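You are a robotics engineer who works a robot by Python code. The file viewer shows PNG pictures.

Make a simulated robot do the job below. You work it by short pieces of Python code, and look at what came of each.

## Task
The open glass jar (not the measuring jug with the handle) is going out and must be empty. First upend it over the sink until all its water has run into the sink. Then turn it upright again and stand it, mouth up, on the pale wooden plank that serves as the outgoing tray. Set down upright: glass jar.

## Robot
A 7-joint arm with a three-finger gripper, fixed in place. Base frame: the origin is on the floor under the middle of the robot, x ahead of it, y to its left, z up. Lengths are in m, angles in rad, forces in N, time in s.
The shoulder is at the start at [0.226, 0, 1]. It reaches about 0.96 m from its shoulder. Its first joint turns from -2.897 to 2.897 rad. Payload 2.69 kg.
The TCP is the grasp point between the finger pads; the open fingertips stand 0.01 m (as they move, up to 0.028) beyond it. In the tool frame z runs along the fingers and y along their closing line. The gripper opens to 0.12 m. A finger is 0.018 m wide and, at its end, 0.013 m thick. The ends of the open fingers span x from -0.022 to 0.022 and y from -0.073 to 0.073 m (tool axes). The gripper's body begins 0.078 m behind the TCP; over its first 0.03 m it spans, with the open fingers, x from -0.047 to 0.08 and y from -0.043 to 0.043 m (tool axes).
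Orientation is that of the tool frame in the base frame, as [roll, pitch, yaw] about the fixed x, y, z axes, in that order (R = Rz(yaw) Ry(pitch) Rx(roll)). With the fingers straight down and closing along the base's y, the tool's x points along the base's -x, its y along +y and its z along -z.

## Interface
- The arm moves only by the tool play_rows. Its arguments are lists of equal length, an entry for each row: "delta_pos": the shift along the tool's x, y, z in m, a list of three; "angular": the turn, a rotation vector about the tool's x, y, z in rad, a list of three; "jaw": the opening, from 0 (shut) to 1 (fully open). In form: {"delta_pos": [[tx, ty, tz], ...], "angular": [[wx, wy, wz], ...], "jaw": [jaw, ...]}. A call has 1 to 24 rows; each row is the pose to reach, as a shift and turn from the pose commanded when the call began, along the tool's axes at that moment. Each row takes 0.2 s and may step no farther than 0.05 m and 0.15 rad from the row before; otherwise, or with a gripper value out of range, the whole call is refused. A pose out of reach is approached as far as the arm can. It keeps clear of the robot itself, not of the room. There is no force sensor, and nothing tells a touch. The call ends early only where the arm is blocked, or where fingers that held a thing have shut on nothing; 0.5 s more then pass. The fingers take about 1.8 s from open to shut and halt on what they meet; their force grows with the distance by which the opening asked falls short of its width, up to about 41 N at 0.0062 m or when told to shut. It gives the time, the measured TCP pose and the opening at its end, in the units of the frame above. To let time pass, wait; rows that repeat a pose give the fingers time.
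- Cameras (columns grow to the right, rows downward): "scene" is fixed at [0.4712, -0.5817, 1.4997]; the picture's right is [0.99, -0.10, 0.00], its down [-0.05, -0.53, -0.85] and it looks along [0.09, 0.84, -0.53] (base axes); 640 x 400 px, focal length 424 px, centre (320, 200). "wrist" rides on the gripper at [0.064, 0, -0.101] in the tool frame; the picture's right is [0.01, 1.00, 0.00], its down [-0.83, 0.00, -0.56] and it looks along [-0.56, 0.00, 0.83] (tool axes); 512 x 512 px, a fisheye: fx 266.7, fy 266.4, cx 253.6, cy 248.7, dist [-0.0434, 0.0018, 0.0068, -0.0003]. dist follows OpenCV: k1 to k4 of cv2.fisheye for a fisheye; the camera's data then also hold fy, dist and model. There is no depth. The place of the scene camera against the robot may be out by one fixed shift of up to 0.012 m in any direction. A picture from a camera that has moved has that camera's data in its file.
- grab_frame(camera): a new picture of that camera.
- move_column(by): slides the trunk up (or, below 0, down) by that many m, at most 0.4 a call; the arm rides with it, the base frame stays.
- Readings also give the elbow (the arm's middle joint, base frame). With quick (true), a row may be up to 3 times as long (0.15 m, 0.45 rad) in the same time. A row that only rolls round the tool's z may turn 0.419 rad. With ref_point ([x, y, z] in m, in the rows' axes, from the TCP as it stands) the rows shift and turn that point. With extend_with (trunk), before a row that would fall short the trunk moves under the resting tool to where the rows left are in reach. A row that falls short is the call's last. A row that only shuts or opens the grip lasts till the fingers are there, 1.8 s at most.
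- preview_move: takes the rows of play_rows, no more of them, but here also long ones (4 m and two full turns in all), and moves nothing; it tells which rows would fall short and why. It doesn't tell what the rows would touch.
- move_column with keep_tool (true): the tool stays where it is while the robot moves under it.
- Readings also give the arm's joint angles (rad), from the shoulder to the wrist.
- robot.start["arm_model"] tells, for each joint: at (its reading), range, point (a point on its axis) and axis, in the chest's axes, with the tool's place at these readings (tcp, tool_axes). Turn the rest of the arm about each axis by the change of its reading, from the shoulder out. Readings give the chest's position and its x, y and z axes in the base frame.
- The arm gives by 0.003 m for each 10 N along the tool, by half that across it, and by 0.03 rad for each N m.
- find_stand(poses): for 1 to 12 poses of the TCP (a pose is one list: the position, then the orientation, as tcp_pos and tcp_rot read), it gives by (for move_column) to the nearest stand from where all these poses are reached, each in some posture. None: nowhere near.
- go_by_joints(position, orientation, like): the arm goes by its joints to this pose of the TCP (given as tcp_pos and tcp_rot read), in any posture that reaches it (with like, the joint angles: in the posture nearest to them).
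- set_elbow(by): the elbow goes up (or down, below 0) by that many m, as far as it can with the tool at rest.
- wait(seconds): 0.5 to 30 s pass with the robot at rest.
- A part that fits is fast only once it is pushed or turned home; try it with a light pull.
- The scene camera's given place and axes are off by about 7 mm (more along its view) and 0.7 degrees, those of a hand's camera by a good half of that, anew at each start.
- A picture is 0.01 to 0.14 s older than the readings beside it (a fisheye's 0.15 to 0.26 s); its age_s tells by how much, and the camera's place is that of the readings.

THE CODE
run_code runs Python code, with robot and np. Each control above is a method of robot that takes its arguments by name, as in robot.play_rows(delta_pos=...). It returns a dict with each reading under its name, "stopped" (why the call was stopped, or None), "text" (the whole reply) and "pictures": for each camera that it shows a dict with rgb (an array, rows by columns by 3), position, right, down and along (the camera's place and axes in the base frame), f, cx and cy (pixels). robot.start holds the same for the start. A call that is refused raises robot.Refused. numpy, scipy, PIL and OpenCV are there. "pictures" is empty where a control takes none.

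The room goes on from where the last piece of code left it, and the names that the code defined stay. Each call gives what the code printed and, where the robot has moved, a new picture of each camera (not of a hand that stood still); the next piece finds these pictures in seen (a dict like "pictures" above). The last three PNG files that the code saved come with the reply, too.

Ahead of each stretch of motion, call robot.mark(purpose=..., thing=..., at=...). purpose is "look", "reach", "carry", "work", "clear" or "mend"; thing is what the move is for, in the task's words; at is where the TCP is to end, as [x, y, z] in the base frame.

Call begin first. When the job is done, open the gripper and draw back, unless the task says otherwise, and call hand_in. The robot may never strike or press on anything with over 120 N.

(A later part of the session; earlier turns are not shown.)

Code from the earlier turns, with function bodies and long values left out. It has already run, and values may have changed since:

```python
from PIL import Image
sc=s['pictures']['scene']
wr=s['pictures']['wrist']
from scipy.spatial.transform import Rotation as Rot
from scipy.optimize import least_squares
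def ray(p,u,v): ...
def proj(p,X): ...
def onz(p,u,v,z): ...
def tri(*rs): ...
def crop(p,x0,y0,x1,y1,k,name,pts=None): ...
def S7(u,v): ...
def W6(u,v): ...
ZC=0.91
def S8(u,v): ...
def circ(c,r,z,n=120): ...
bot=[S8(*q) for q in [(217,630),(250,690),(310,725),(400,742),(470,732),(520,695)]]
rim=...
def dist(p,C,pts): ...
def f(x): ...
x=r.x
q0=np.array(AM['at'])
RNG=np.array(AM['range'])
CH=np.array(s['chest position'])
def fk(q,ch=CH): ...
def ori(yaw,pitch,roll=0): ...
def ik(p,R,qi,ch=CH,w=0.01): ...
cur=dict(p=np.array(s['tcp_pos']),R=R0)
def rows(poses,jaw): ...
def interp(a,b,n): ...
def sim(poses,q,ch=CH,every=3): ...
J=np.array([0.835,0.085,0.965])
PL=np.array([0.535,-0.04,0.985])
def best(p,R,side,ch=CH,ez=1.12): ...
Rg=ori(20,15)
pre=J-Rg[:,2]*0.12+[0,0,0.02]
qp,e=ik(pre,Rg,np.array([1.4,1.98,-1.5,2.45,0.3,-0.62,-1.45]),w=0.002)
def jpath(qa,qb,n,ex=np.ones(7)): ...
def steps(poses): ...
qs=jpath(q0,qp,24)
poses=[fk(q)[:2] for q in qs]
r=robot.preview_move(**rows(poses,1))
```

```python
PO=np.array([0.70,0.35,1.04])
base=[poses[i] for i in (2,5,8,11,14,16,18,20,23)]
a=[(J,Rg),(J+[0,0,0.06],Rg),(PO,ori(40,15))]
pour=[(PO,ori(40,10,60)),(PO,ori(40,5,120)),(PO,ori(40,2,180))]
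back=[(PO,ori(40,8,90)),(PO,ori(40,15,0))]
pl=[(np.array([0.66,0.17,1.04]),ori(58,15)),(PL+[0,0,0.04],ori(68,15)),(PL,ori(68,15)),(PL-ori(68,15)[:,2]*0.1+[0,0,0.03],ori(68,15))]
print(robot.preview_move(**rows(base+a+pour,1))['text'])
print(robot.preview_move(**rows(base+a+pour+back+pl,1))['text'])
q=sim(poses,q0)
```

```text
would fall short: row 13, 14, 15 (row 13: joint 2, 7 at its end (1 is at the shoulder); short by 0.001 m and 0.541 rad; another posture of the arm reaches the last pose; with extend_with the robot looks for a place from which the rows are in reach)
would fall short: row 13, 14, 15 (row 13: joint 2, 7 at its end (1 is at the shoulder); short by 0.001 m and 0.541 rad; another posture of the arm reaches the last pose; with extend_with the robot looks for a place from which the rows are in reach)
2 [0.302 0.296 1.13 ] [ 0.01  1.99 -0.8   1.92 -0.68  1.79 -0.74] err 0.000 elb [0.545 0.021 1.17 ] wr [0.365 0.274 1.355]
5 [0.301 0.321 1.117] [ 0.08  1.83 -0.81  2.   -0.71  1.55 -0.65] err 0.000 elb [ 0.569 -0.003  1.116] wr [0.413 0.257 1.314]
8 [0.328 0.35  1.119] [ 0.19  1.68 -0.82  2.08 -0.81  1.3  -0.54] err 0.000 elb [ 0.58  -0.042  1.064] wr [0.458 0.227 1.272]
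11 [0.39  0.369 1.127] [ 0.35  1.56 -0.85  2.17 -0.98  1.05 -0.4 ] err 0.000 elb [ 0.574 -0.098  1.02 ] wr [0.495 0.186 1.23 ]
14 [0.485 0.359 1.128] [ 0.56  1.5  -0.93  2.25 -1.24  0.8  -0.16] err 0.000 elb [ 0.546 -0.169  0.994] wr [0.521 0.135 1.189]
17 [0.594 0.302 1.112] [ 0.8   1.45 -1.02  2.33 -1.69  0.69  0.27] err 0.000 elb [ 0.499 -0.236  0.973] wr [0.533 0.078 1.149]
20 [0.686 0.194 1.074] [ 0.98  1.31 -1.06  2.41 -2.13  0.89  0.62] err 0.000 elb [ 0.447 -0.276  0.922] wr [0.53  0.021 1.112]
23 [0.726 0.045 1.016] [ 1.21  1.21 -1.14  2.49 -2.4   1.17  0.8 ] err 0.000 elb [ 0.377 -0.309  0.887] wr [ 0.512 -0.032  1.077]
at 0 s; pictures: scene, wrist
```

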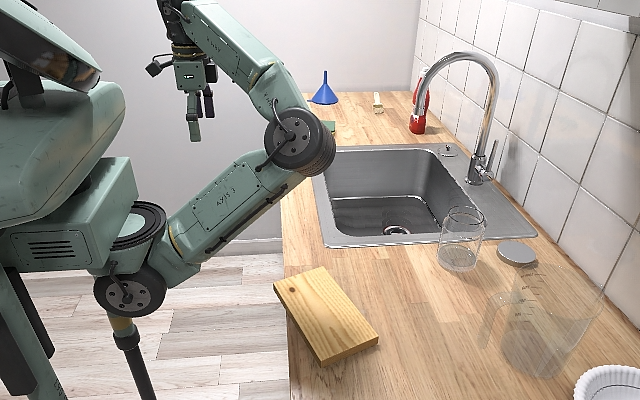

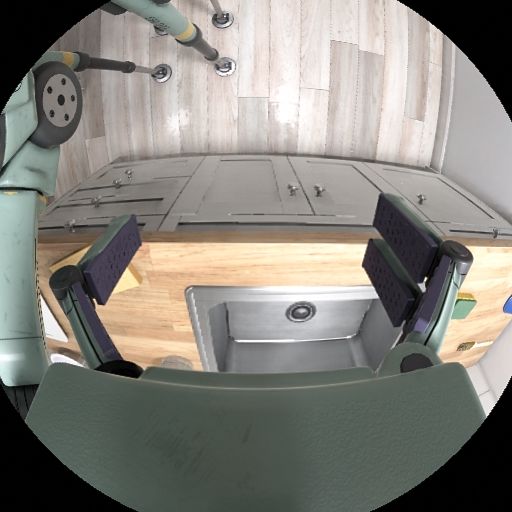

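```python
PO=np.array([0.74,0.29,1.04])
a=[(J,Rg),(J+[0,0,0.06],Rg),(PO,ori(35,15))]
pour=[(PO,ori(35,10,-60)),(PO,ori(35,5,-120)),(PO,ori(35,2,-180))]
back=[(PO,ori(35,8,-90)),(PO,ori(35,15,0))]
print(robot.preview_move(**rows(base+a+pour,1))['text'])
print(robot.preview_move(**rows(base+a+pour+back+pl,1))['text'])
# probe joint 7's place along the sweep through the roll that is left
for k in (5,11,17,23):
    b=[poses[i] for i in range(1,k+1,2)]
    p_,R_=b[-1]
    for sg in (1,):
        ex=[(p_,R_@Rot.from_rotvec([0,0,sg*0.5*i]).as_matrix()) for i in range(1,11)]
        print(k,len(b),robot.preview_move(**rows(b+ex,1))['text'][:150])
```

```text
would fall short: row 15 (row 15: joint 5 at its end (1 is at the shoulder); short by 0.001 m and 0.105 rad; another posture of the arm reaches the last pose; with extend_with the robot looks for a place from which the rows are in reach)
would fall short: row 15 (row 15: joint 5 at its end (1 is at the shoulder); short by 0.001 m and 0.105 rad; another posture of the arm reaches the last pose; with extend_with the robot looks for a place from which the rows are in reach)
5 3 would fall short: row 9, 10 (row 9: joint 6, 7 at its end (1 is at the shoulder); short by 0.001 m and 0.524 rad; another posture of the arm reaches t
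11 6 would fall short: row 11, 12, 13 (row 11: joint 7 at its end (1 is at the shoulder); short by 0.0 m and 0.785 rad; another posture of the arm reaches 
17 9 every row is in reach
23 12 would fall short: row 13, 14, 15, 16 (row 13: joint 2, 7 at its end (1 is at the shoulder); short by 0.002 m and 1.571 rad; another posture of the arm
at 0 s; pictures: scene, wrist
```

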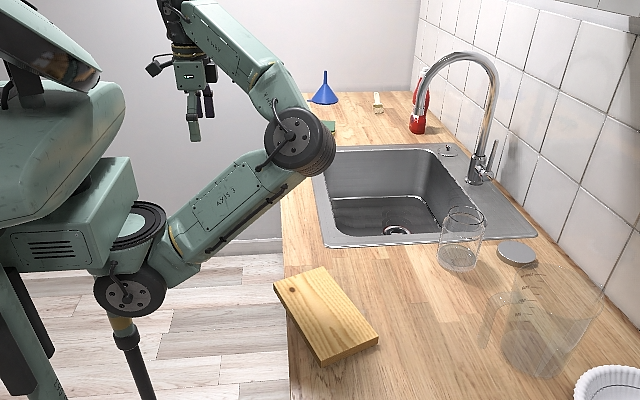

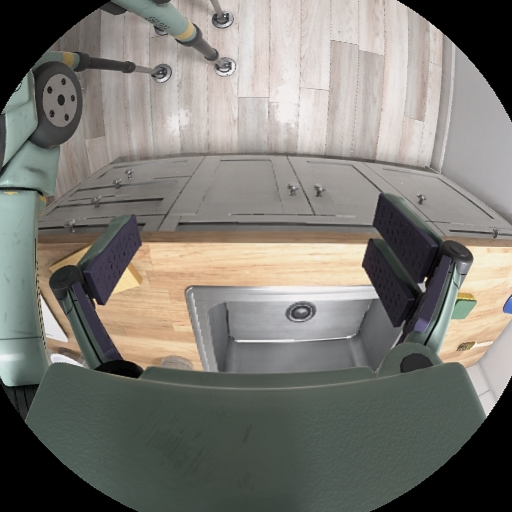

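```python
def rows(poses,jaw):
    dp=[(cur['R'].T@(p-cur['p'])).tolist() for p,R in poses]
    an=[];prev=np.zeros(3)
    for p,R in poses:
        v=Rot.from_matrix(cur['R'].T@R).as_rotvec();n=np.linalg.norm(v)
        if n>1e-6:
            v2=v*(n-2*np.pi)/n
            if np.linalg.norm(v2-prev)<np.linalg.norm(v-prev): v=v2
        an.append(v.tolist());prev=v
    return dict(delta_pos=dp,angular=an,jaw=[float(j) for j in jaw] if hasattr(jaw,'__len__') else [jaw]*len(poses))
PO=np.array([0.70,0.35,1.04])
a=[(J,Rg),(J+[0,0,0.06],Rg),(PO,ori(40,15))]
pour=[(PO,ori(40,12,45)),(PO,ori(40,9,90)),(PO,ori(40,5,135)),(PO,ori(40,2,180))]
print(robot.preview_move(**rows(base+a+pour,1))['text'])
print(robot.preview_move(**rows(base+a+pl,1))['text'])
for k in (5,11,17,23):
    b=[poses[i] for i in range(1,k+1,2)]
    p_,R_=b[-1]
    ex=[(p_,R_@Rot.from_rotvec([0,0,-0.4*i]).as_matrix()) for i in range(1,11)]
    print(k,len(b),qs[k].round(2),robot.preview_move(**rows(b+ex,1))['text'][:150])
```

```text
would fall short: row 16 (row 16: joint 5, 7 at its end (1 is at the shoulder); short by 0.002 m and 0.942 rad; another posture of the arm reaches the last pose; with extend_with the robot looks for a place from which the rows are in reach)
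every row is in reach
5 3 [ 0.35  2.13 -0.95  2.   -0.42  1.35 -0.97] would fall short: row 11, 12, 13 (row 11: joint 6, 7 at its end (1 is at the shoulder); short by 0.002 m and 0.454 rad; another posture of the arm rea
11 6 [ 0.71  2.1  -1.11  2.17 -0.14  0.69 -1.12] would fall short: row 14, 15, 16 (row 14: joint 7 at its end (1 is at the shoulder); short by 0.0 m and 0.349 rad; another posture of the arm reaches 
17 9 [ 1.08  2.08 -1.28  2.33  0.15  0.03 -1.26] would fall short: row 18, 19 (row 18: joint 7 at its end (1 is at the shoulder); short by 0.002 m and 0.279 rad; another posture of the arm reaches th
23 12 [ 1.45  2.06 -1.44  2.49  0.44 -0.64 -1.41] every row is in reach
at 0 s; pictures: scene, wrist
```

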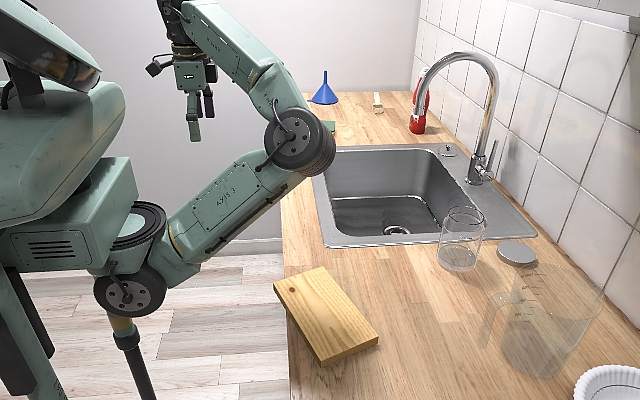

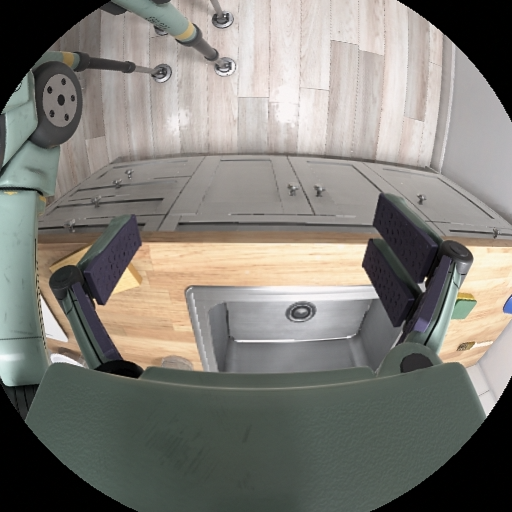

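```python
def dev(qa,qb,ch=CH):
    pa=fk(qa,ch)[0];pb=fk(qb,ch)[0];m=0;lo=9
    for t in np.linspace(0,1,21):
        p=fk(qa+(qb-qa)*t,ch)[0];m=max(m,np.linalg.norm(p-pa-(pb-pa)*t));lo=min(lo,p[2])
    return round(m,3),round(min(pa[2],pb[2])-lo,3)
for t in (0.5,0.6,0.7,0.8,0.85,0.9,1):
    qm=q0+(qp-q0)*t;print(t,dev(q0,qm),dev(qm,qp),fk(qm)[0],qm.round(2))
for p_,y_ in [((0.62,0.2,1.09),55),((0.66,0.14,1.07),45),((0.58,0.24,1.1),70)]:
    qm,e=ik(np.array(p_),ori(y_,20),q0+(qp-q0)*0.9,w=0.002);print(p_,qm.round(2),e,dev(q0,qm),dev(qm,qp))
```

```text
0.5 (np.float64(0.059), np.float64(0.01)) (np.float64(0.11), np.float64(0.0)) [0.3903 0.3689 1.1266] [ 0.71  2.1  -1.11  2.17 -0.14  0.69 -1.12]
0.6 (np.float64(0.089), np.float64(0.012)) (np.float64(0.077), np.float64(0.0)) [0.4645 0.3642 1.1285] [ 0.86  2.09 -1.18  2.23 -0.02  0.42 -1.18]
0.7 (np.float64(0.124), np.float64(0.004)) (np.float64(0.047), np.float64(0.0)) [0.551  0.3314 1.1206] [ 1.01  2.08 -1.24  2.29  0.09  0.16 -1.24]
0.8 (np.float64(0.164), np.float64(0.0)) (np.float64(0.022), np.float64(0.0)) [0.6349 0.2649 1.0992] [ 1.15  2.07 -1.31  2.36  0.21 -0.11 -1.29]
0.85 (np.float64(0.186), np.float64(0.0)) (np.float64(0.013), np.float64(0.0)) [0.6704 0.2192 1.083 ] [ 1.23  2.07 -1.34  2.39  0.26 -0.24 -1.32]
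0.9 (np.float64(0.208), np.float64(0.0)) (np.float64(0.006), np.float64(0.0)) [0.6987 0.1663 1.0635] [ 1.3   2.07 -1.37  2.42  0.32 -0.37 -1.35]
1 (np.float64(0.254), np.float64(0.0)) (0, np.float64(0.0)) [0.7261 0.0454 1.0161] [ 1.45  2.06 -1.44  2.49  0.44 -0.64 -1.41]
(0.62, 0.2, 1.09) [ 1.27  1.89 -1.07  2.43  1.55 -0.5  -2.49] 3.75884758968106e-05 (np.float64(0.257), np.float64(0.0)) (np.float64(0.022), np.float64(0.0))
(0.66, 0.14, 1.07) [ 1.52  2.16 -1.2   2.43  1.32 -0.2  -2.19] 7.378316944398358e-05 (np.float64(0.241), np.float64(0.0)) (np.float64(0.018), np.float64(0.001))
(0.58, 0.24, 1.1) [ 1.36  2.16 -1.12  2.38 -0.34  0.22 -0.55] 4.697663974081258e-05 (np.float64(0.093), np.float64(0.006)) (np.float64(0.054), np.float64(0.0))
at 0 s; pictures: none, as the robot has not moved
```

```python
def eul(R): return Rot.from_matrix(R).as_euler('xyz').tolist()
qm=q0+(qp-q0)*0.8; pm,Rm,_=fk(qm)
robot.mark(purpose='reach',thing='glass jar',at=pre.tolist())
r=robot.go_by_joints(position=pm.tolist(),orientation=eul(Rm),like=qm.tolist());print(r['text'])
cur=dict(p=pm,R=Rm)
if np.abs(np.array(r['joint angles'])-qm)[:4].max()<0.3:
    w1=robot.grab_frame(camera='wrist')['pictures']['wrist']
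    r=robot.go_by_joints(position=pre.tolist(),orientation=eul(Rg),like=qp.tolist());print(r['text'])
    cur=dict(p=pre.copy(),R=Rg)
    Image.fromarray(w1['rgb']).resize((1024,1024),Image.BICUBIC).save('a.png')
```

```text
time: 3.3
tcp_pos: [0.6354, 0.2646, 1.0985]
tcp_rot: [2.709, -1.406, 1.557]
finger_gap: 0.12
joint angles: [1.159, 2.087, -1.311, 2.358, 0.103, -0.106, -1.182]
elbow: [0.3824, -0.2694, 1.1851]
trunk travel left (down, up): [-0.577, 0.036]
chest position: [0.1262, 0.0001, 0.9996]
chest axes: [[1.0, -0.0001, 0.0], [0.0001, 1.0, 0.0], [0.0, 0.0, 1.0]]
Traceback (most recent call last):
  File "code14", line 9, in <module>
    r=robot.go_by_joints(position=pre.tolist(),orientation=eul(Rg),like=qp.tolist());print(r['text'])
Refused: it found no way there; nothing moved
at 3 s; pictures: scene, wrist
```

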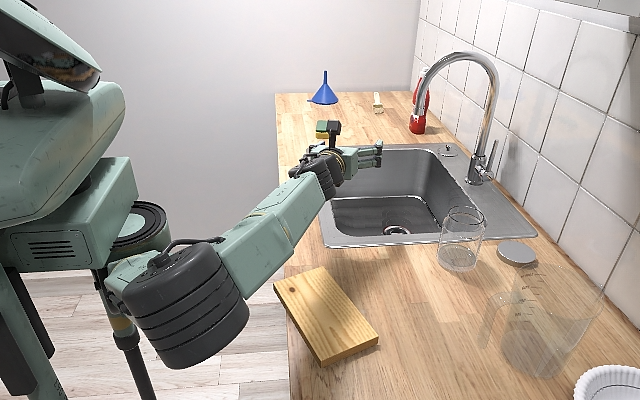

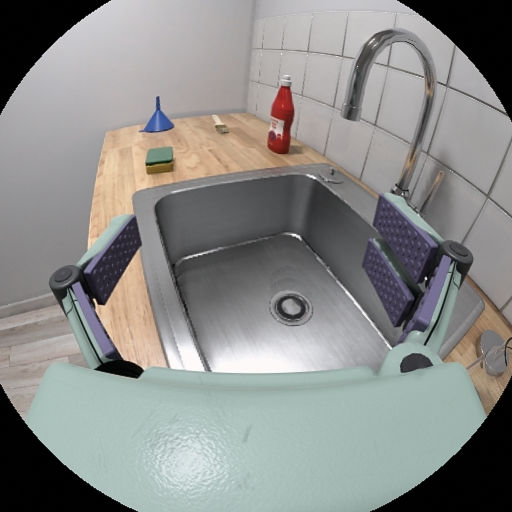

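```python
qn=np.array(r['joint angles'])
print('spout',tri(ray(sc,1046/2.5,285/2.5),ray(w1,350,116)),'drain',tri(ray(wr,752/2.5,778/2.5),ray(w1,291,307)))
pre=J-Rg[:,2]*0.11+[0,0,0.015]
qp,e=ik(pre,Rg,np.array([1.35,1.98,-1.5,2.45,0.25,-0.62,-1.35]),w=0.002);print(pre,qp,e)
poses=[fk(q)[:2] for q in jpath(qn,qp,8)];poses[-1]=(pre,Rg)
print(steps(poses).T)
sim(poses,qn,every=1)
print(robot.preview_move(**rows(poses,1))['text'])
print(robot.preview_move(**rows(poses+a+pour,1))['text'])
```

```text
spout (array([0.8184, 0.3968, 1.1236]), [0.002821870322541865, 0.002821870322541855]) drain (array([0.8238, 0.4195, 0.7399]), [0.002100040224964805, 0.002100040224964764])
[0.7352 0.0487 1.0085] [ 1.4082  2.0821 -1.4895  2.4675  0.3702 -0.636  -1.3427] 1.7136222976767947e-06
[[0.0306 0.0303 0.0312 0.0321 0.0329 0.0337 0.0343 0.0349]
 [0.1    0.0968 0.098  0.0991 0.1001 0.1011 0.102  0.1029]]
0 [0.655 0.243 1.092] [ 1.19  2.09 -1.33  2.37  0.11 -0.17 -1.18] err 0.000 elb [ 0.372 -0.274  1.186] wr [0.534 0.044 1.126]
1 [0.673 0.22  1.082] [ 1.22  2.1  -1.36  2.39  0.12 -0.24 -1.17] err 0.000 elb [ 0.363 -0.277  1.187] wr [0.534 0.033 1.117]
2 [0.689 0.196 1.072] [ 1.26  2.11 -1.38  2.4   0.14 -0.3  -1.16] err 0.000 elb [ 0.353 -0.28   1.19 ] wr [0.534 0.023 1.109]
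3 [0.703 0.169 1.061] [ 1.29  2.12 -1.41  2.41  0.15 -0.36 -1.16] err 0.000 elb [ 0.344 -0.282  1.193] wr [0.532 0.012 1.101]
4 [0.715 0.141 1.049] [ 1.32  2.14 -1.44  2.43  0.17 -0.42 -1.15] err 0.000 elb [ 0.334 -0.283  1.198] wr [0.53  0.002 1.093]
5 [0.725 0.111 1.036] [ 1.36  2.16 -1.47  2.44  0.19 -0.48 -1.15] err 0.000 elb [ 0.324 -0.283  1.203] wr [ 0.528 -0.009  1.085]
6 [0.731 0.08  1.023] [ 1.39  2.16 -1.49  2.45  0.24 -0.55 -1.17] err 0.000 elb [ 0.315 -0.285  1.203] wr [ 0.525 -0.019  1.077]
7 [0.735 0.049 1.008] [ 1.41  2.16 -1.51  2.47  0.29 -0.61 -1.21] err 0.000 elb [ 0.307 -0.288  1.203] wr [ 0.522 -0.029  1.069]
every row is in reach
every row is in reach
at 3 s; pictures: scene, wrist
```

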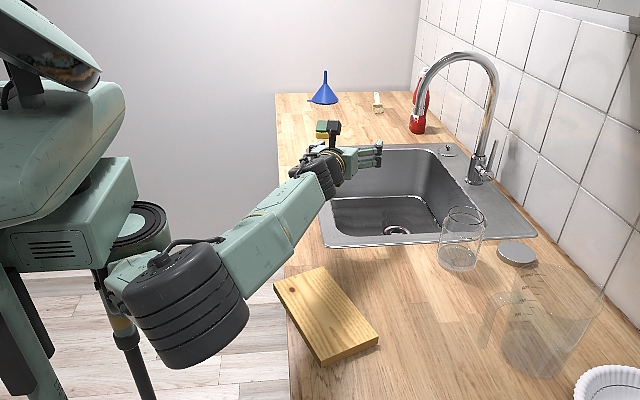

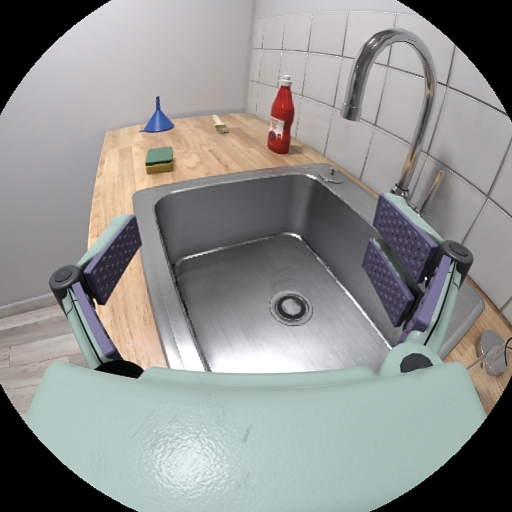

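```python
def play(poses,jaw,**k):
    global cur
    r=robot.play_rows(**rows(poses,jaw),**k);print(r['text'])
    if r['stopped'] is None: cur=dict(p=np.array(poses[-1][0]),R=poses[-1][1])
    else:
        print('STOPPED',r['stopped']);cur=dict(p=np.array(r['tcp_pos']),R=Rot.from_euler('xyz',r['tcp_rot']).as_matrix())
    print('err',np.array(r['tcp_pos'])-cur['p'],Rot.from_matrix(Rot.from_euler('xyz',r['tcp_rot']).as_matrix()@cur['R'].T).as_rotvec())
    return r
robot.mark(purpose='reach',thing='glass jar',at=pre.tolist())
r=play(poses,1)
w2=robot.grab_frame(camera='wrist')['pictures']['wrist']
crop(w2,130,100,390,340,5,'a.png',np.vstack([circ(x[:2],x[2],ZC),circ(x[:2],x[3],ZC+x[4])]))
```

```text
time: 5.4
tcp_pos: [0.7357, 0.0514, 1.0093]
tcp_rot: [-3.137, -1.31, 0.347]
finger_gap: 0.12
joint angles: [1.381, 1.885, -1.426, 2.466, 0.525, -0.723, -1.627]
elbow: [0.3241, -0.3264, 1.1165]
joints allow a turn about the tool's z of: [6.283, -0.175]
trunk travel left (down, up): [-0.577, 0.036]
chest position: [0.1262, 0.0002, 0.9993]
chest axes: [[1.0, -0.0001, 0.0001], [0.0001, 1.0, -0.0002], [-0.0001, 0.0002, 1.0]]
err [0.0005 0.0027 0.0008] [ 0.0015 -0.0005  0.0024]
at 5 s; pictures: scene, wrist, a.png
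```

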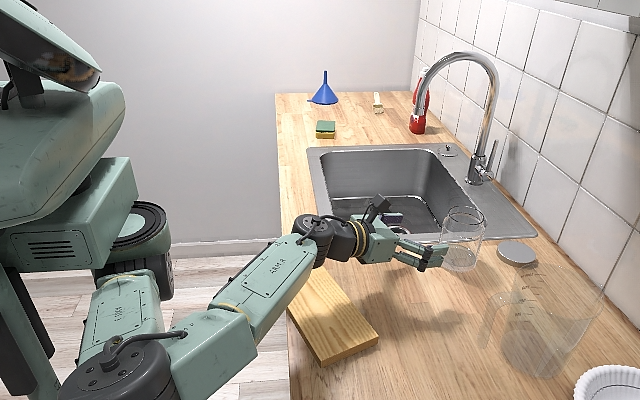

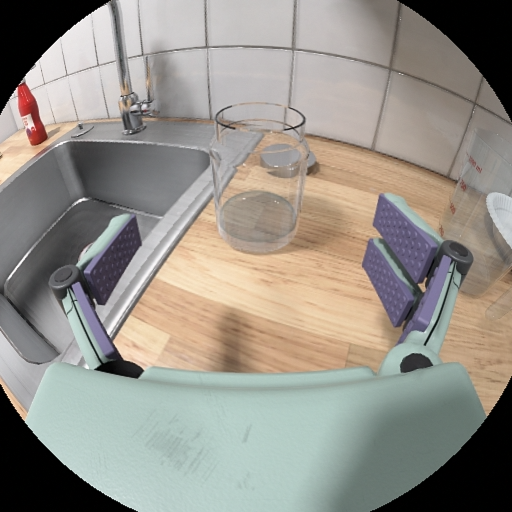

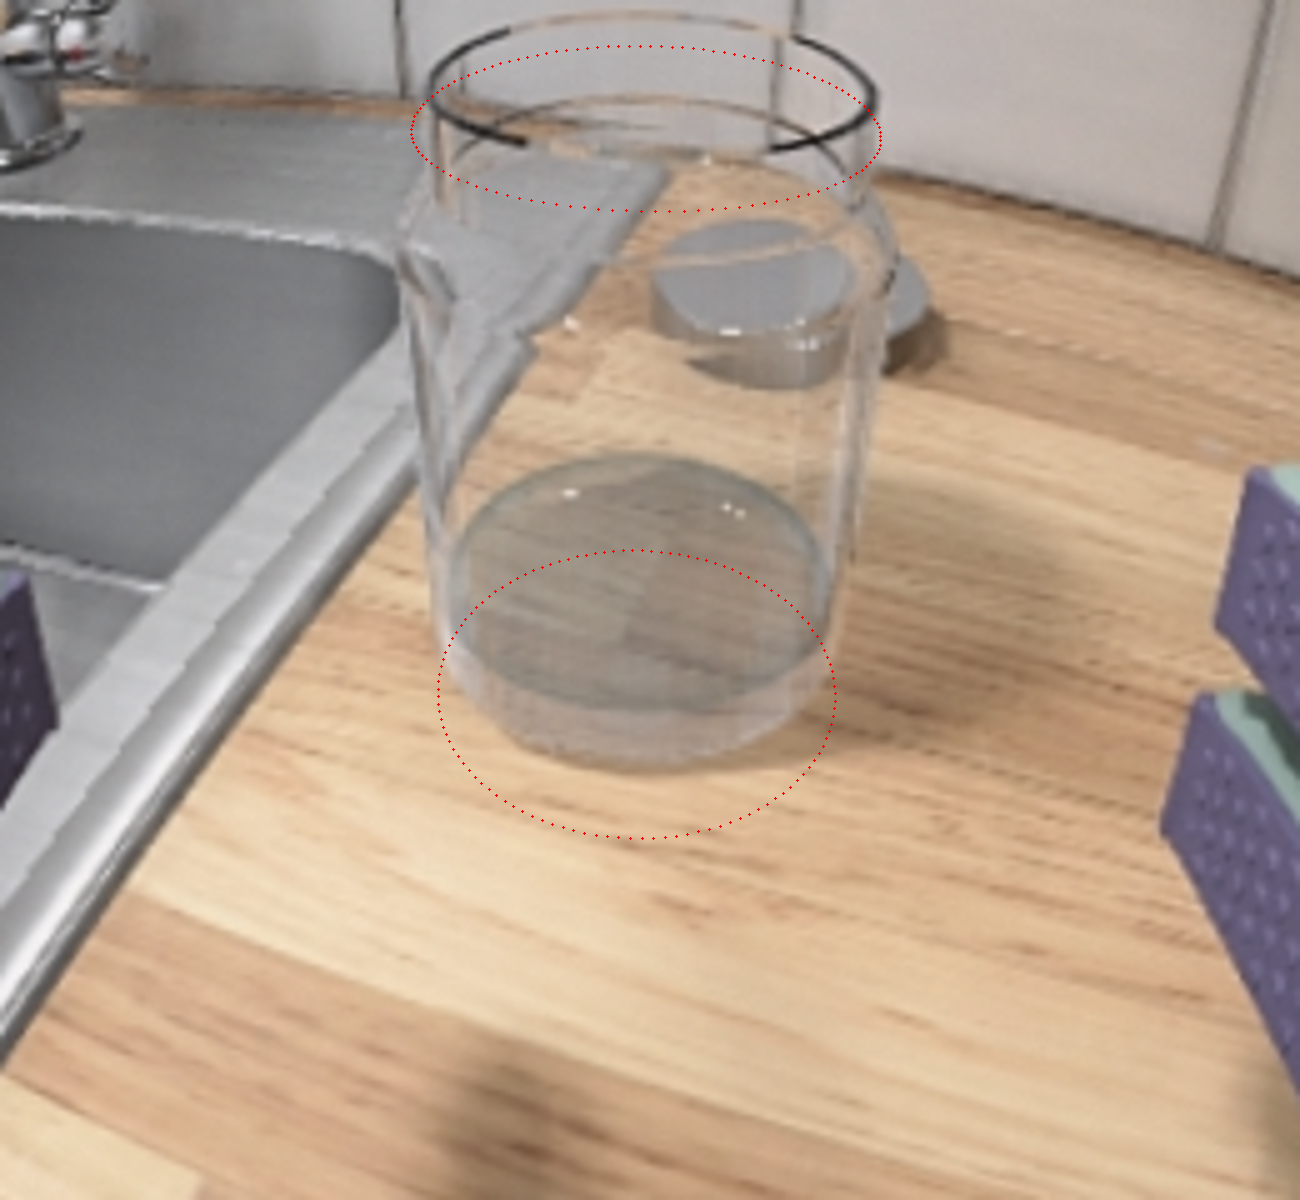

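```python
def W5(u,v): return (130+u/5,100+v/5)
rim2=[W5(*q) for q in [(431,85),(460,52),(510,31),(640,14),(795,37),(850,66),(876,100),(850,128),(775,150),(650,157),(525,143),(460,120)]]
bot2=[W5(*q) for q in [(465,695),(510,735),(570,762),(640,771),(710,762),(780,730),(820,690)]]
def pert(p,e,local):
    q=dict(p);B=np.stack([p['right'],p['down'],p['along']],1)
    B2=B@Rot.from_rotvec(e[3:]).as_matrix()
    q['position']=p['position']+B@e[:3];q['right'],q['down'],q['along']=B2.T;return q
def cres(p,c,rad,z,pts):
    out=[]
    for u,v in pts:
        X=onz(p,u,v,z);d=X[:2]-c;n=np.linalg.norm(d)
        g=np.hypot(np.linalg.norm(onz(p,u+.1,v,z)[:2]-c)-n,np.linalg.norm(onz(p,u,v+.1,z)[:2]-c)-n)/.1
        out.append((n-rad)/g)
    return out
obs=[[('s',S7(443,253)),('w0',W6(660,392))],[('s',S7(429,919)),('w0',W6(118,293))],[('s',S7(903,204)),('w0',W6(863,665))],[('s',S7(167,254)),('w0',W6(715,137))],
 [('s',(1046/2.5,285/2.5)),('w1',(350.5,116))],[('s',(814/2.5,178/2.5)),('w1',(158,97))]]
def model(v):
    cams=dict(s=pert(sc,v[6:12],0),w0=pert(wr,v[12:18],1),w1=pert(w1,v[12:18],1),w2=pert(w2,v[12:18],1))
    X=[tri(*[ray(cams[c],*u) for c,u in o])[0] for o in obs]
    return cams,X
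def f(v):
    cams,X=model(v);c=v[:2];res=[]
    res+=cres(cams['s'],c,v[2],v[5],bot)+cres(cams['s'],c,v[3],v[5]+v[4],rim)+cres(cams['w2'],c,v[2],v[5],bot2)+cres(cams['w2'],c,v[3],v[5]+v[4],rim2)
    res=list(np.array(res)/0.5)
    for o,Xi in zip(obs,X):
        for c_,u in o: res+=list((proj(cams[c_],Xi)[0]-u)/0.8)
    res+=[(X[2][2]-v[5])/0.002,(X[3][2]-v[5])/0.002,(X[0][2]-X[1][2])/0.002]
    res+=list(v[6:9]/0.006)+list(v[9:12]/0.008)+list(v[12:15]/0.003)+list(v[15:18]/0.005)
    return np.array(res)
rr=least_squares(f,np.r_[0.84,0.09,0.04,0.034,0.118,0.91,np.zeros(12)],x_scale=0.01)
v=rr.x;print(v,np.sqrt(np.diag(np.linalg.inv(rr.jac.T@rr.jac)))[:6],np.abs(rr.fun).max())
cams,X=model(v);print(np.array(X))
crop(cams['w2'],130,90,390,300,5,'a.png',np.vstack([circ(v[:2],v[2],v[5]),circ(v[:2],v[3],v[5]+v[4]),circ(v[:2],0.0415,v[5]+0.09)]))
```

```text
[ 0.8456  0.0871  0.0401  0.034   0.1174  0.9123  0.0033  0.0006 -0.0017  0.0064  0.008  -0.0025 -0.0011  0.0001 -0.0017  0.0005  0.0016 -0.0035] [0.0031 0.0017 0.0007 0.0004 0.0012 0.0028] 1.0887921298711312
[[ 0.5559  0.0745  0.9315]
 [ 0.5279 -0.1499  0.93  ]
 [ 0.7033  0.1057  0.9129]
 [ 0.4766  0.1056  0.9121]
 [ 0.8379  0.4166  1.122 ]
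 [ 0.6945  1.1849  1.0301]]
at 5 s; pictures: a.png
```

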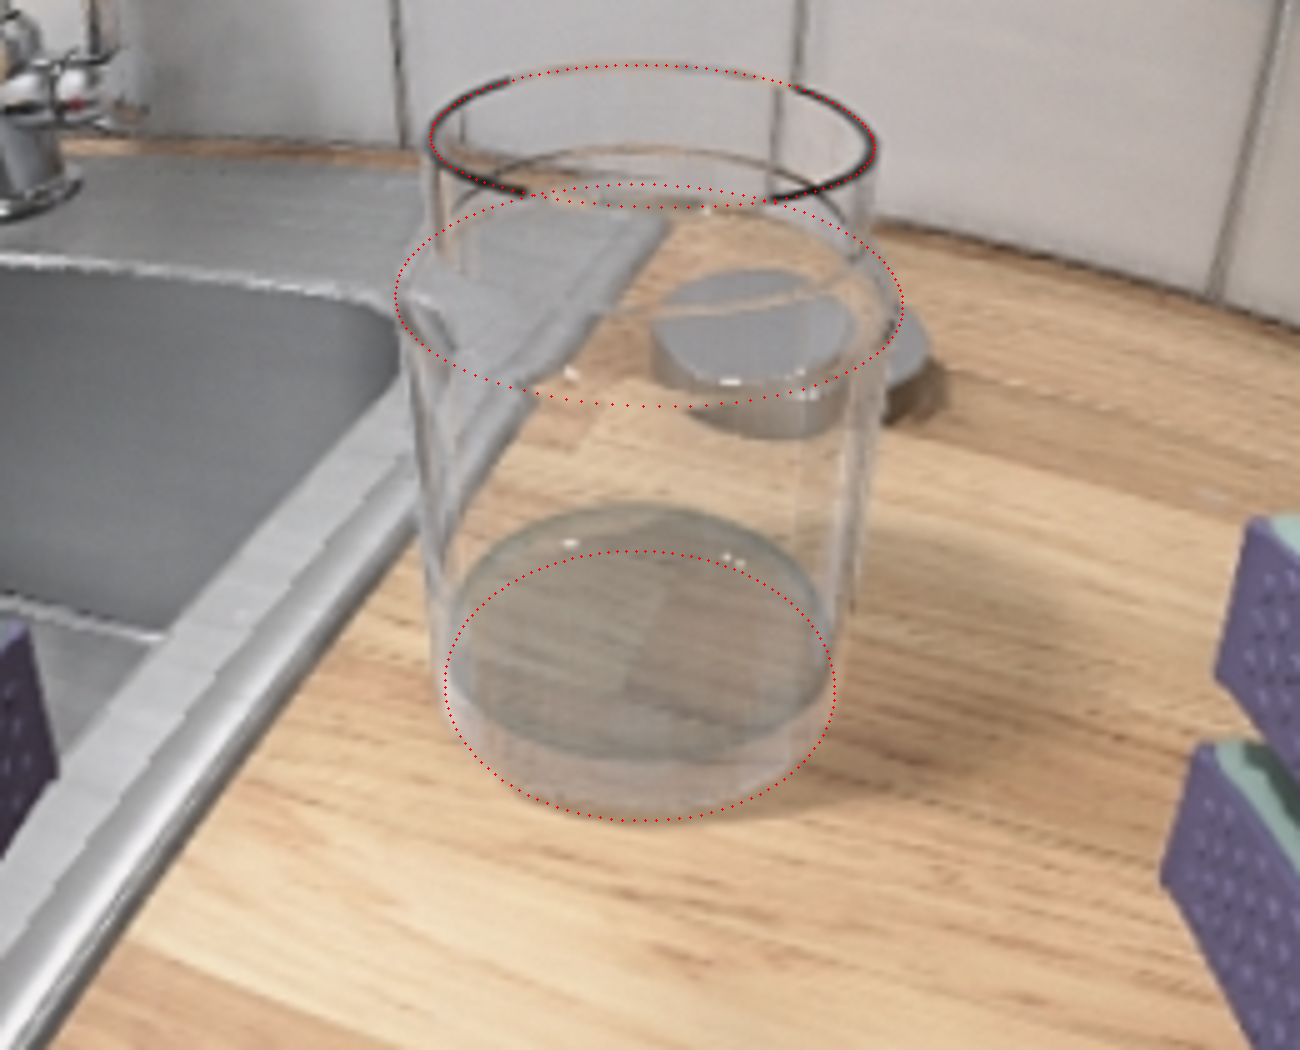

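```python
ZC=0.912
G=np.array([0.8484,0.0881,0.967])
def ease(a,b,ts):
    rv=Rot.from_matrix(b[1]@a[1].T).as_rotvec()
    return [(a[0]+(b[0]-a[0])*t,Rot.from_rotvec(rv*t).as_matrix()@a[1]) for t in ts]
robot.mark(purpose='reach',thing='glass jar',at=G.tolist())
r=play(ease((cur['p'],cur['R']),(G,Rg),[0.15,0.38,0.62,0.82,0.95,1]),1)
w3=robot.grab_frame(camera='wrist')['pictures']['wrist']
crop(pert(w3,v[12:18],1),40,40,480,400,3,'a.png',np.vstack([circ(v[:2],v[2],v[5]),circ(v[:2],v[3],v[5]+v[4]),circ(v[:2],0.0415,0.967)]))
```

```text
time: 7.1
tcp_pos: [0.8478, 0.0877, 0.9666]
tcp_rot: [-3.139, -1.311, 0.346]
finger_gap: 0.12
joint angles: [1.045, 1.787, -1.613, 2.131, 0.389, -0.71, -1.644]
elbow: [0.4321, -0.2873, 1.0758]
joints allow a turn about the tool's z of: [6.283, -1.92]
trunk travel left (down, up): [-0.577, 0.036]
chest position: [0.1261, 0.0001, 0.9993]
chest axes: [[1.0, 0.0, 0.0001], [0.0, 1.0, 0.0], [-0.0001, 0.0, 1.0]]
err [-0.0006 -0.0004 -0.0004] [ 0.0013 -0.0017 -0.0006]
at 7 s; pictures: scene, wrist, a.png
```

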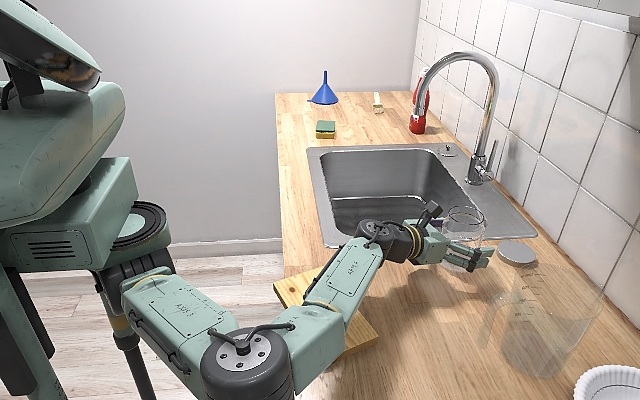

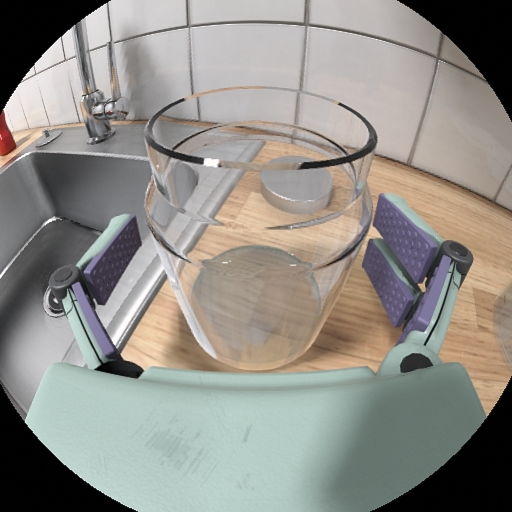

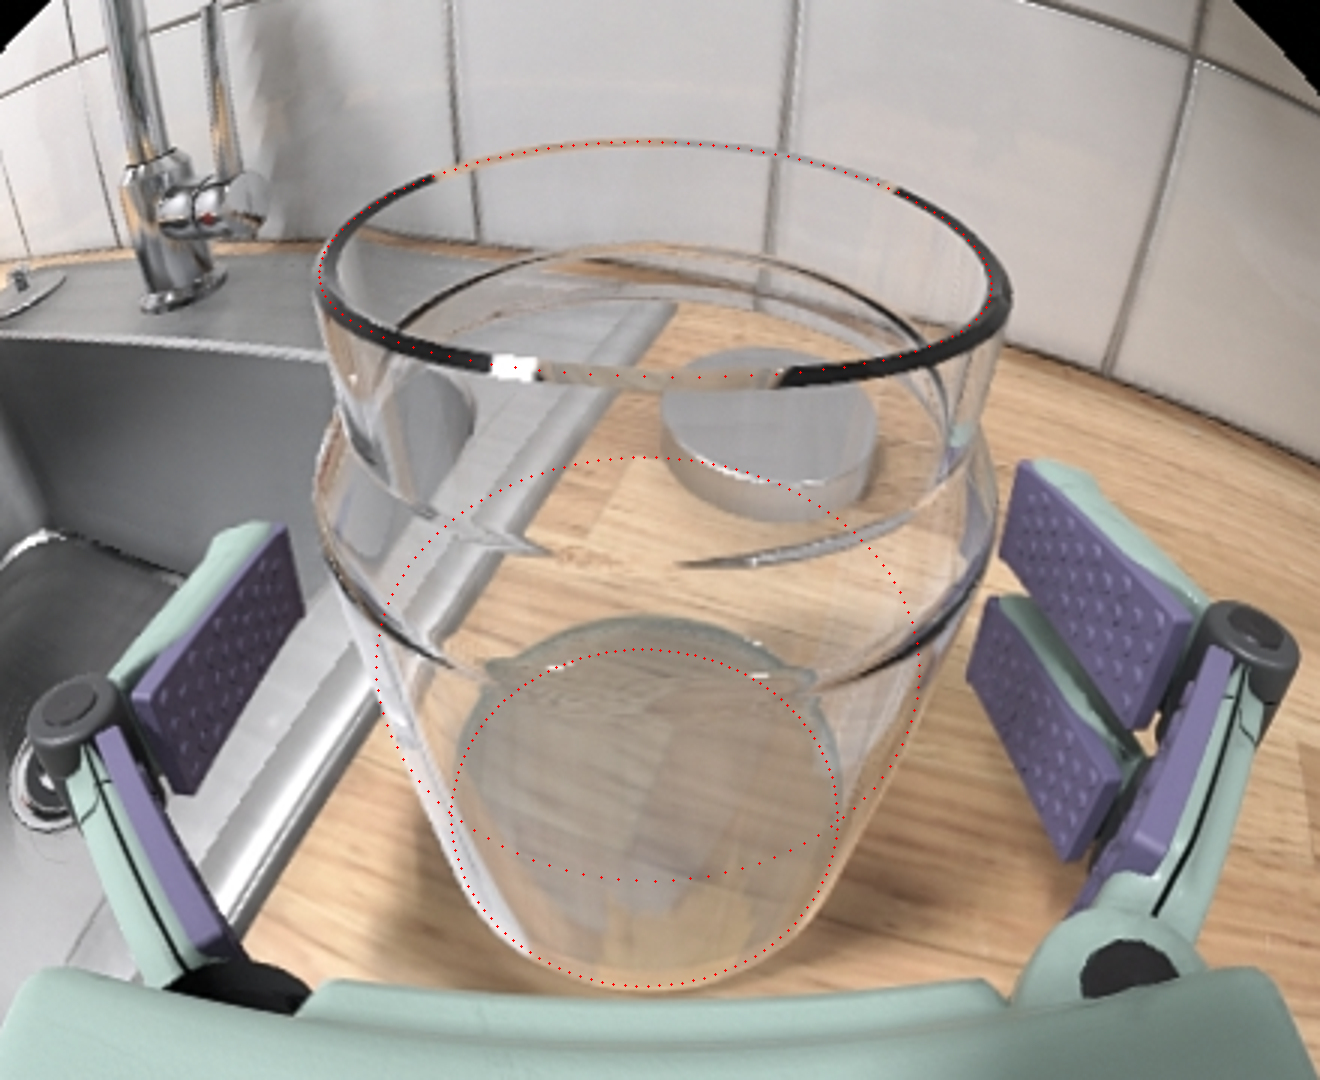

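```python
JW=0.61
r=play([(G,Rg)],JW)
g_read=dict(p=np.array(r['tcp_pos']),R=Rot.from_euler('xyz',r['tcp_rot']).as_matrix())
qn=np.array(r['joint angles'])
from scipy.interpolate import PchipInterpolator
def spline(keys,ts,n):
    K=PchipInterpolator(ts,np.array(keys,float))
    return [(k[:3],ori(*k[3:])) for k in K(np.linspace(0,ts[-1],n+1)[1:])]
PO=np.array([0.715,0.355,1.04])
carry=spline([[*G,20,15,0],[*(G+[0,0,0.012]),20,15,0],[0.843,0.098,1.02,21,15,0],[0.80,0.19,1.045,28,15,0],[0.722,0.342,1.04,39,15,0],[*PO,40,15,0]],[0,1,3,6,11,12],12)
print(steps(carry).T);sim(carry,qn)
print(robot.preview_move(**rows(carry,JW))['text'])
```

```text
time: 8.5
tcp_pos: [0.8479, 0.0877, 0.9664]
tcp_rot: [-3.139, -1.311, 0.348]
finger_gap: 0.0788
joint angles: [1.045, 1.785, -1.613, 2.131, 0.389, -0.71, -1.644]
elbow: [0.4321, -0.2873, 1.0758]
joints allow a turn about the tool's z of: [6.283, -1.92]
trunk travel left (down, up): [-0.577, 0.036]
chest position: [0.1262, 0.0001, 0.9993]
chest axes: [[1.0, 0.0, 0.0], [0.0, 1.0, 0.0], [0.0, 0.0, 1.0]]
err [-0.0005 -0.0004 -0.0006] [ 0.0013 -0.0017  0.0014]
[[0.012  0.0214 0.0214 0.0258 0.0404 0.0396 0.0365 0.039  0.0379 0.033  0.0245 0.0148]
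 [0.     0.0053 0.0122 0.029  0.047  0.0462 0.0418 0.0437 0.042  0.0367 0.0278 0.0175]]
2 [0.843 0.098 1.02 ] [ 1.06  1.92 -1.53  2.12  0.55 -0.68 -1.66] err 0.000 elb [ 0.424 -0.277  1.123] wr [0.631 0.017 1.081]
5 [0.8   0.19  1.045] [ 0.94  1.99 -1.47  2.18  0.62 -0.73 -1.63] err 0.000 elb [ 0.449 -0.243  1.148] wr [0.599 0.083 1.106]
8 [0.749 0.291 1.042] [ 0.73  1.99 -1.47  2.21  0.6  -0.83 -1.57] err 0.000 elb [ 0.493 -0.192  1.151] wr [0.563 0.16  1.103]
11 [0.715 0.355 1.04 ] [ 0.58  2.   -1.49  2.2   0.59 -0.88 -1.55] err 0.000 elb [ 0.518 -0.148  1.153] wr [0.541 0.209 1.101]
every row is in reach
at 9 s; pictures: scene, wrist
```

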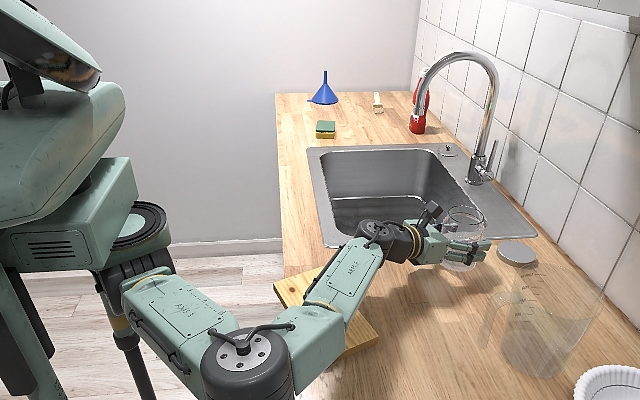

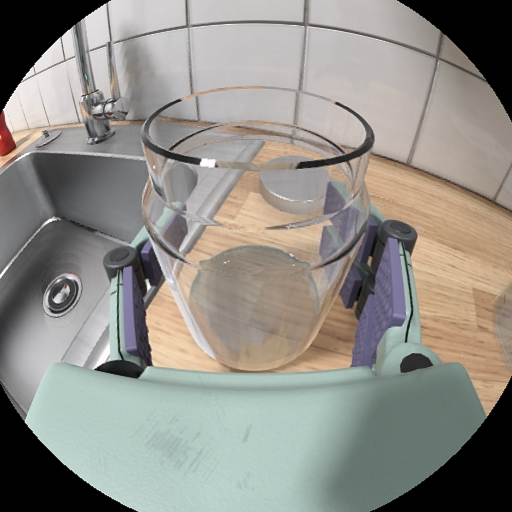

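```python
w4=seen['wrist']
PO=np.array([0.71,0.37,1.035])
carry=spline([[*G,20,15,0],[*(G+[0,0,0.012]),20,15,0],[0.843,0.098,1.015,21,15,0],[0.80,0.19,1.038,28,15,0],[0.717,0.357,1.035,39,15,0],[*PO,40,15,0]],[0,1,3,6,12,13],13)
robot.mark(purpose='carry',thing='glass jar',at=PO.tolist())
r=play(carry,JW)
```

```text
time: 11.6
tcp_pos: [0.7122, 0.3685, 1.0344]
tcp_rot: [3.131, -1.305, 0.711]
finger_gap: 0.0788
joint angles: [0.513, 1.868, -1.445, 2.18, 0.586, -0.981, -1.669]
elbow: [0.5419, -0.1358, 1.1098]
joints allow a turn about the tool's z of: [6.283, -1.571]
trunk travel left (down, up): [-0.577, 0.036]
chest position: [0.1263, -0.0002, 1.0002]
chest axes: [[1.0, 0.0, -0.0002], [0.0, 1.0, 0.0], [0.0002, 0.0, 1.0]]
err [ 0.0022 -0.0015 -0.0006] [-0.0047  0.0013  0.0026]
at 12 s; pictures: scene, wrist
```

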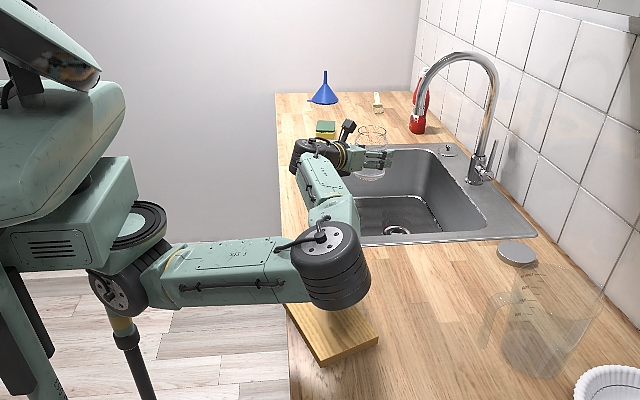

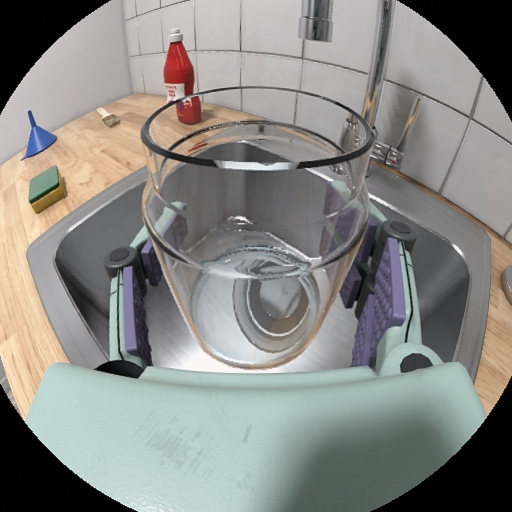

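```python
def pp(roll):
    t=roll/180
    dz=np.interp(roll,[0,70,115,180],[0,-0.01,-0.005,0.025])
    return (PO+[0,0,dz],ori(40,15-15*t**2,roll))
ro1=[4,11,19,27,35,43,51,59,66,72,77,81,85,89,93,97,101,105,109,113,118,123,128,133]
ro2=[139,146,153,160,167,173,178,180]
p1=[pp(a) for a in ro1];p2=[pp(a) for a in ro2]
print(steps(p1+p2).max(0))
t=robot.preview_move(**rows((p1+p2)[1::2],JW))['text'];print(t)
if t.startswith('every'):
    robot.mark(purpose='work',thing='glass jar',at=p2[-1][0].tolist())
    r=play(p1,JW)
    if r['stopped'] is None and r['elbow'][2]>1.06:
        r=play(p2,JW)
        r=robot.wait(seconds=2.0)
```

```text
[0.0032 0.1398]
every row is in reach
time: 14.5
tcp_pos: [0.7109, 0.3689, 1.0281]
tcp_rot: [-1.866, -0.644, -0.695]
finger_gap: 0.0788
joint angles: [0.459, 1.546, -1.318, 2.201, 0.504, -1.141, -1.028]
elbow: [0.5629, -0.1287, 1.0031]
joints allow a turn about the tool's z of: [6.283, -2.618]
trunk travel left (down, up): [-0.578, 0.035]
chest position: [0.126, 0.0007, 1.0013]
chest axes: [[1.0, 0.0, -0.0007], [0.0, 1.0, -0.0001], [0.0007, 0.0001, 1.0]]
stopped in row 9: the arm was blocked; the commanded pose is now the measured one
STOPPED stopped in row 9: the arm was blocked; the commanded pose is now the measured one
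err [0. 0. 0.] [0. 0. 0.]
at 14 s; pictures: scene, wrist
```

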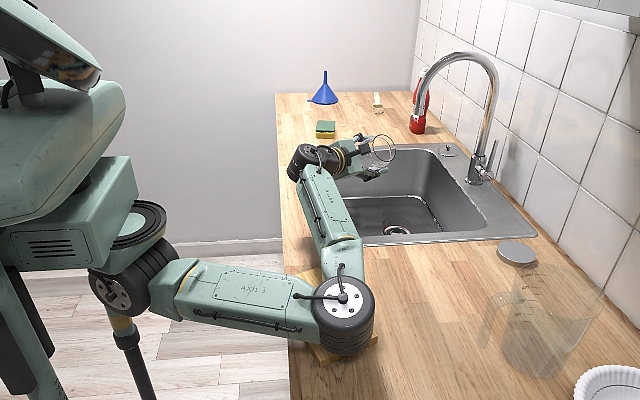

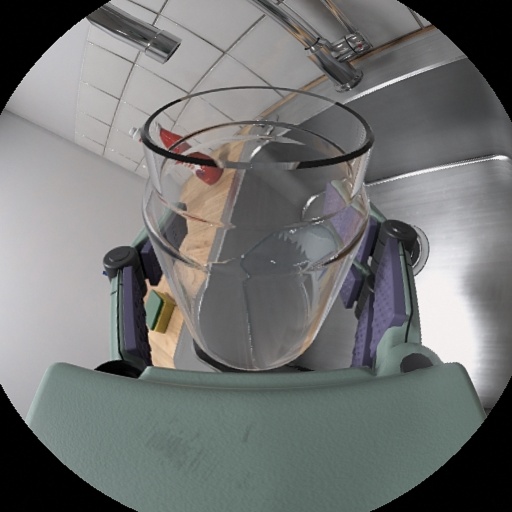

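```python
robot.mark(purpose='mend',thing='glass jar',at=cur['p'].tolist())
r=robot.set_elbow(by=0.16);print(r['text'])
qn=np.array(r['joint angles']);CHn=np.array(r['chest position'])
def ike(p,R,qi,ez,ch):
    def f(q):
        a,b,P=fk(q,ch); return np.r_[(a-p)*3,Rot.from_matrix(b@R.T).as_rotvec(),0.3*(P[3][2]-ez),0.001*(q-qi)]
    rr=least_squares(f,np.clip(qi,RNG[:,0]+1e-3,RNG[:,1]-1e-3),bounds=(RNG[:,0],RNG[:,1]))
    return rr.x,np.linalg.norm(rr.fun[:6])
q=qn;QT={}
for a_ in (80,110,140,180):
    q,e=ike(*pp(a_),q,1.16,CHn);QT[a_]=q;print(a_,q,e,dev(qn,q,CHn))
```

```text
time: 15.8
tcp_pos: [0.7111, 0.3684, 1.0277]
tcp_rot: [-1.865, -0.644, -0.696]
finger_gap: 0.0788
joint angles: [0.524, 1.995, -1.539, 2.201, 0.494, -0.922, -0.562]
elbow: [0.5251, -0.1333, 1.1503]
trunk travel left (down, up): [-0.578, 0.035]
chest position: [0.1254, -0.0001, 1.0016]
chest axes: [[1.0, 0.0, 0.0001], [0.0, 1.0, -0.0002], [-0.0001, 0.0002, 1.0]]
80 [ 0.518   2.0273 -1.5809  2.2084  0.4278 -0.9111  0.01  ] 1.4413714554905322e-06 (np.float64(0.0), np.float64(0.0))
110 [ 0.5163  2.0293 -1.6009  2.2192  0.3458 -0.926   0.5932] 1.4577321926369892e-06 (np.float64(0.0), np.float64(0.0))
140 [ 0.5187  2.0296 -1.6047  2.2264  0.2666 -0.9458  1.1666] 1.383062457455151e-06 (np.float64(0.001), np.float64(0.0))
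180 [ 0.5159  2.0313 -1.6217  2.2335  0.1291 -0.9867  1.9507] 1.8926964977968873e-06 (np.float64(0.003), np.float64(0.0))
at 16 s; pictures: scene, wrist
```

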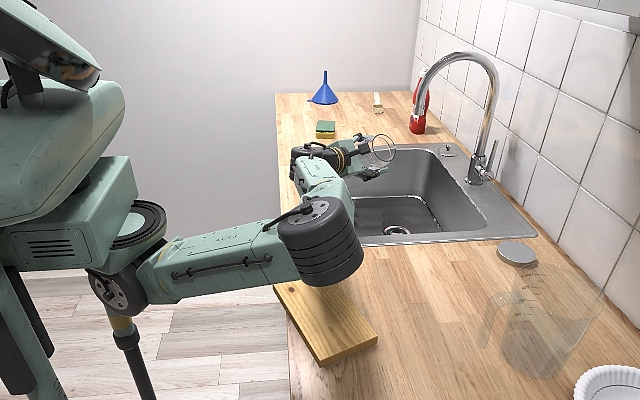

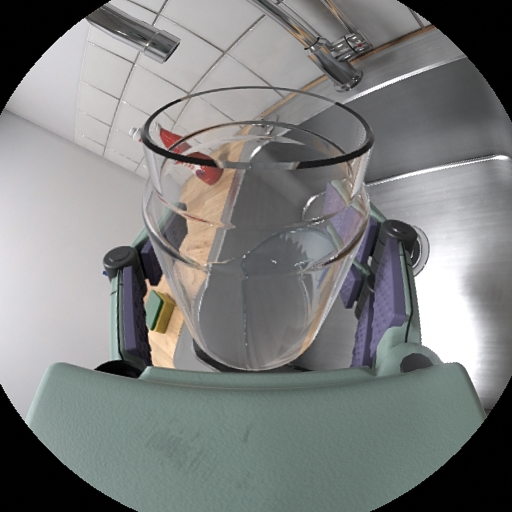

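```python
def goj(p,R,q):
    global cur
    r=robot.go_by_joints(position=np.array(p).tolist(),orientation=eul(R),like=q.tolist());print(r['text'],r['stopped'])
    cur=dict(p=np.array(p),R=R) if r['stopped'] is None else dict(p=np.array(r['tcp_pos']),R=Rot.from_euler('xyz',r['tcp_rot']).as_matrix())
    return r
QT[98],e=ike(*pp(98),QT[80],1.16,CHn)
robot.mark(purpose='work',thing='glass jar',at=pp(180)[0].tolist())
r=goj(*pp(98),QT[98])
wa=robot.grab_frame(camera='wrist')['pictures']['wrist'];sa=robot.grab_frame(camera='scene')['pictures']['scene']
crop(wa,0,0,512,512,2,'a.png');crop(sa,270,90,520,260,4,'b.png')
if r['stopped'] is None and r['elbow'][2]>1.1:
    r=goj(*pp(180),QT[180])
    r=robot.wait(seconds=2.0)
```

```text
time: 17.4
tcp_pos: [0.7104, 0.37, 1.0282]
tcp_rot: [-1.757, 0.138, -0.894]
finger_gap: 0.0788
joint angles: [0.522, 1.969, -1.557, 2.217, 0.396, -0.937, 0.284]
elbow: [0.5318, -0.1389, 1.1411]
trunk travel left (down, up): [-0.578, 0.035]
chest position: [0.1256, -0.0002, 1.0013]
chest axes: [[1.0, 0.0, -0.0001], [0.0, 1.0, 0.0], [0.0001, 0.0, 1.0]] None
code23:13: UserWarning: Gimbal lock detected. Setting third angle to zero since it is not possible to uniquely determine all angles.
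  r=goj(*pp(180),QT[180])
time: 20.8
tcp_pos: [0.7101, 0.3707, 1.0592]
tcp_rot: [-0.681, 1.569, 0.015]
finger_gap: 0.0788
joint angles: [0.517, 1.932, -1.571, 2.234, 0.143, -1.005, 1.831]
elbow: [0.5366, -0.1353, 1.1276]
trunk travel left (down, up): [-0.578, 0.035]
chest position: [0.1255, -0.0001, 1.0014]
chest axes: [[1.0, 0.0, -0.0001], [0.0, 1.0, -0.0001], [0.0001, 0.0001, 1.0]] None
at 23 s; pictures: scene, wrist, a.png, b.png
```

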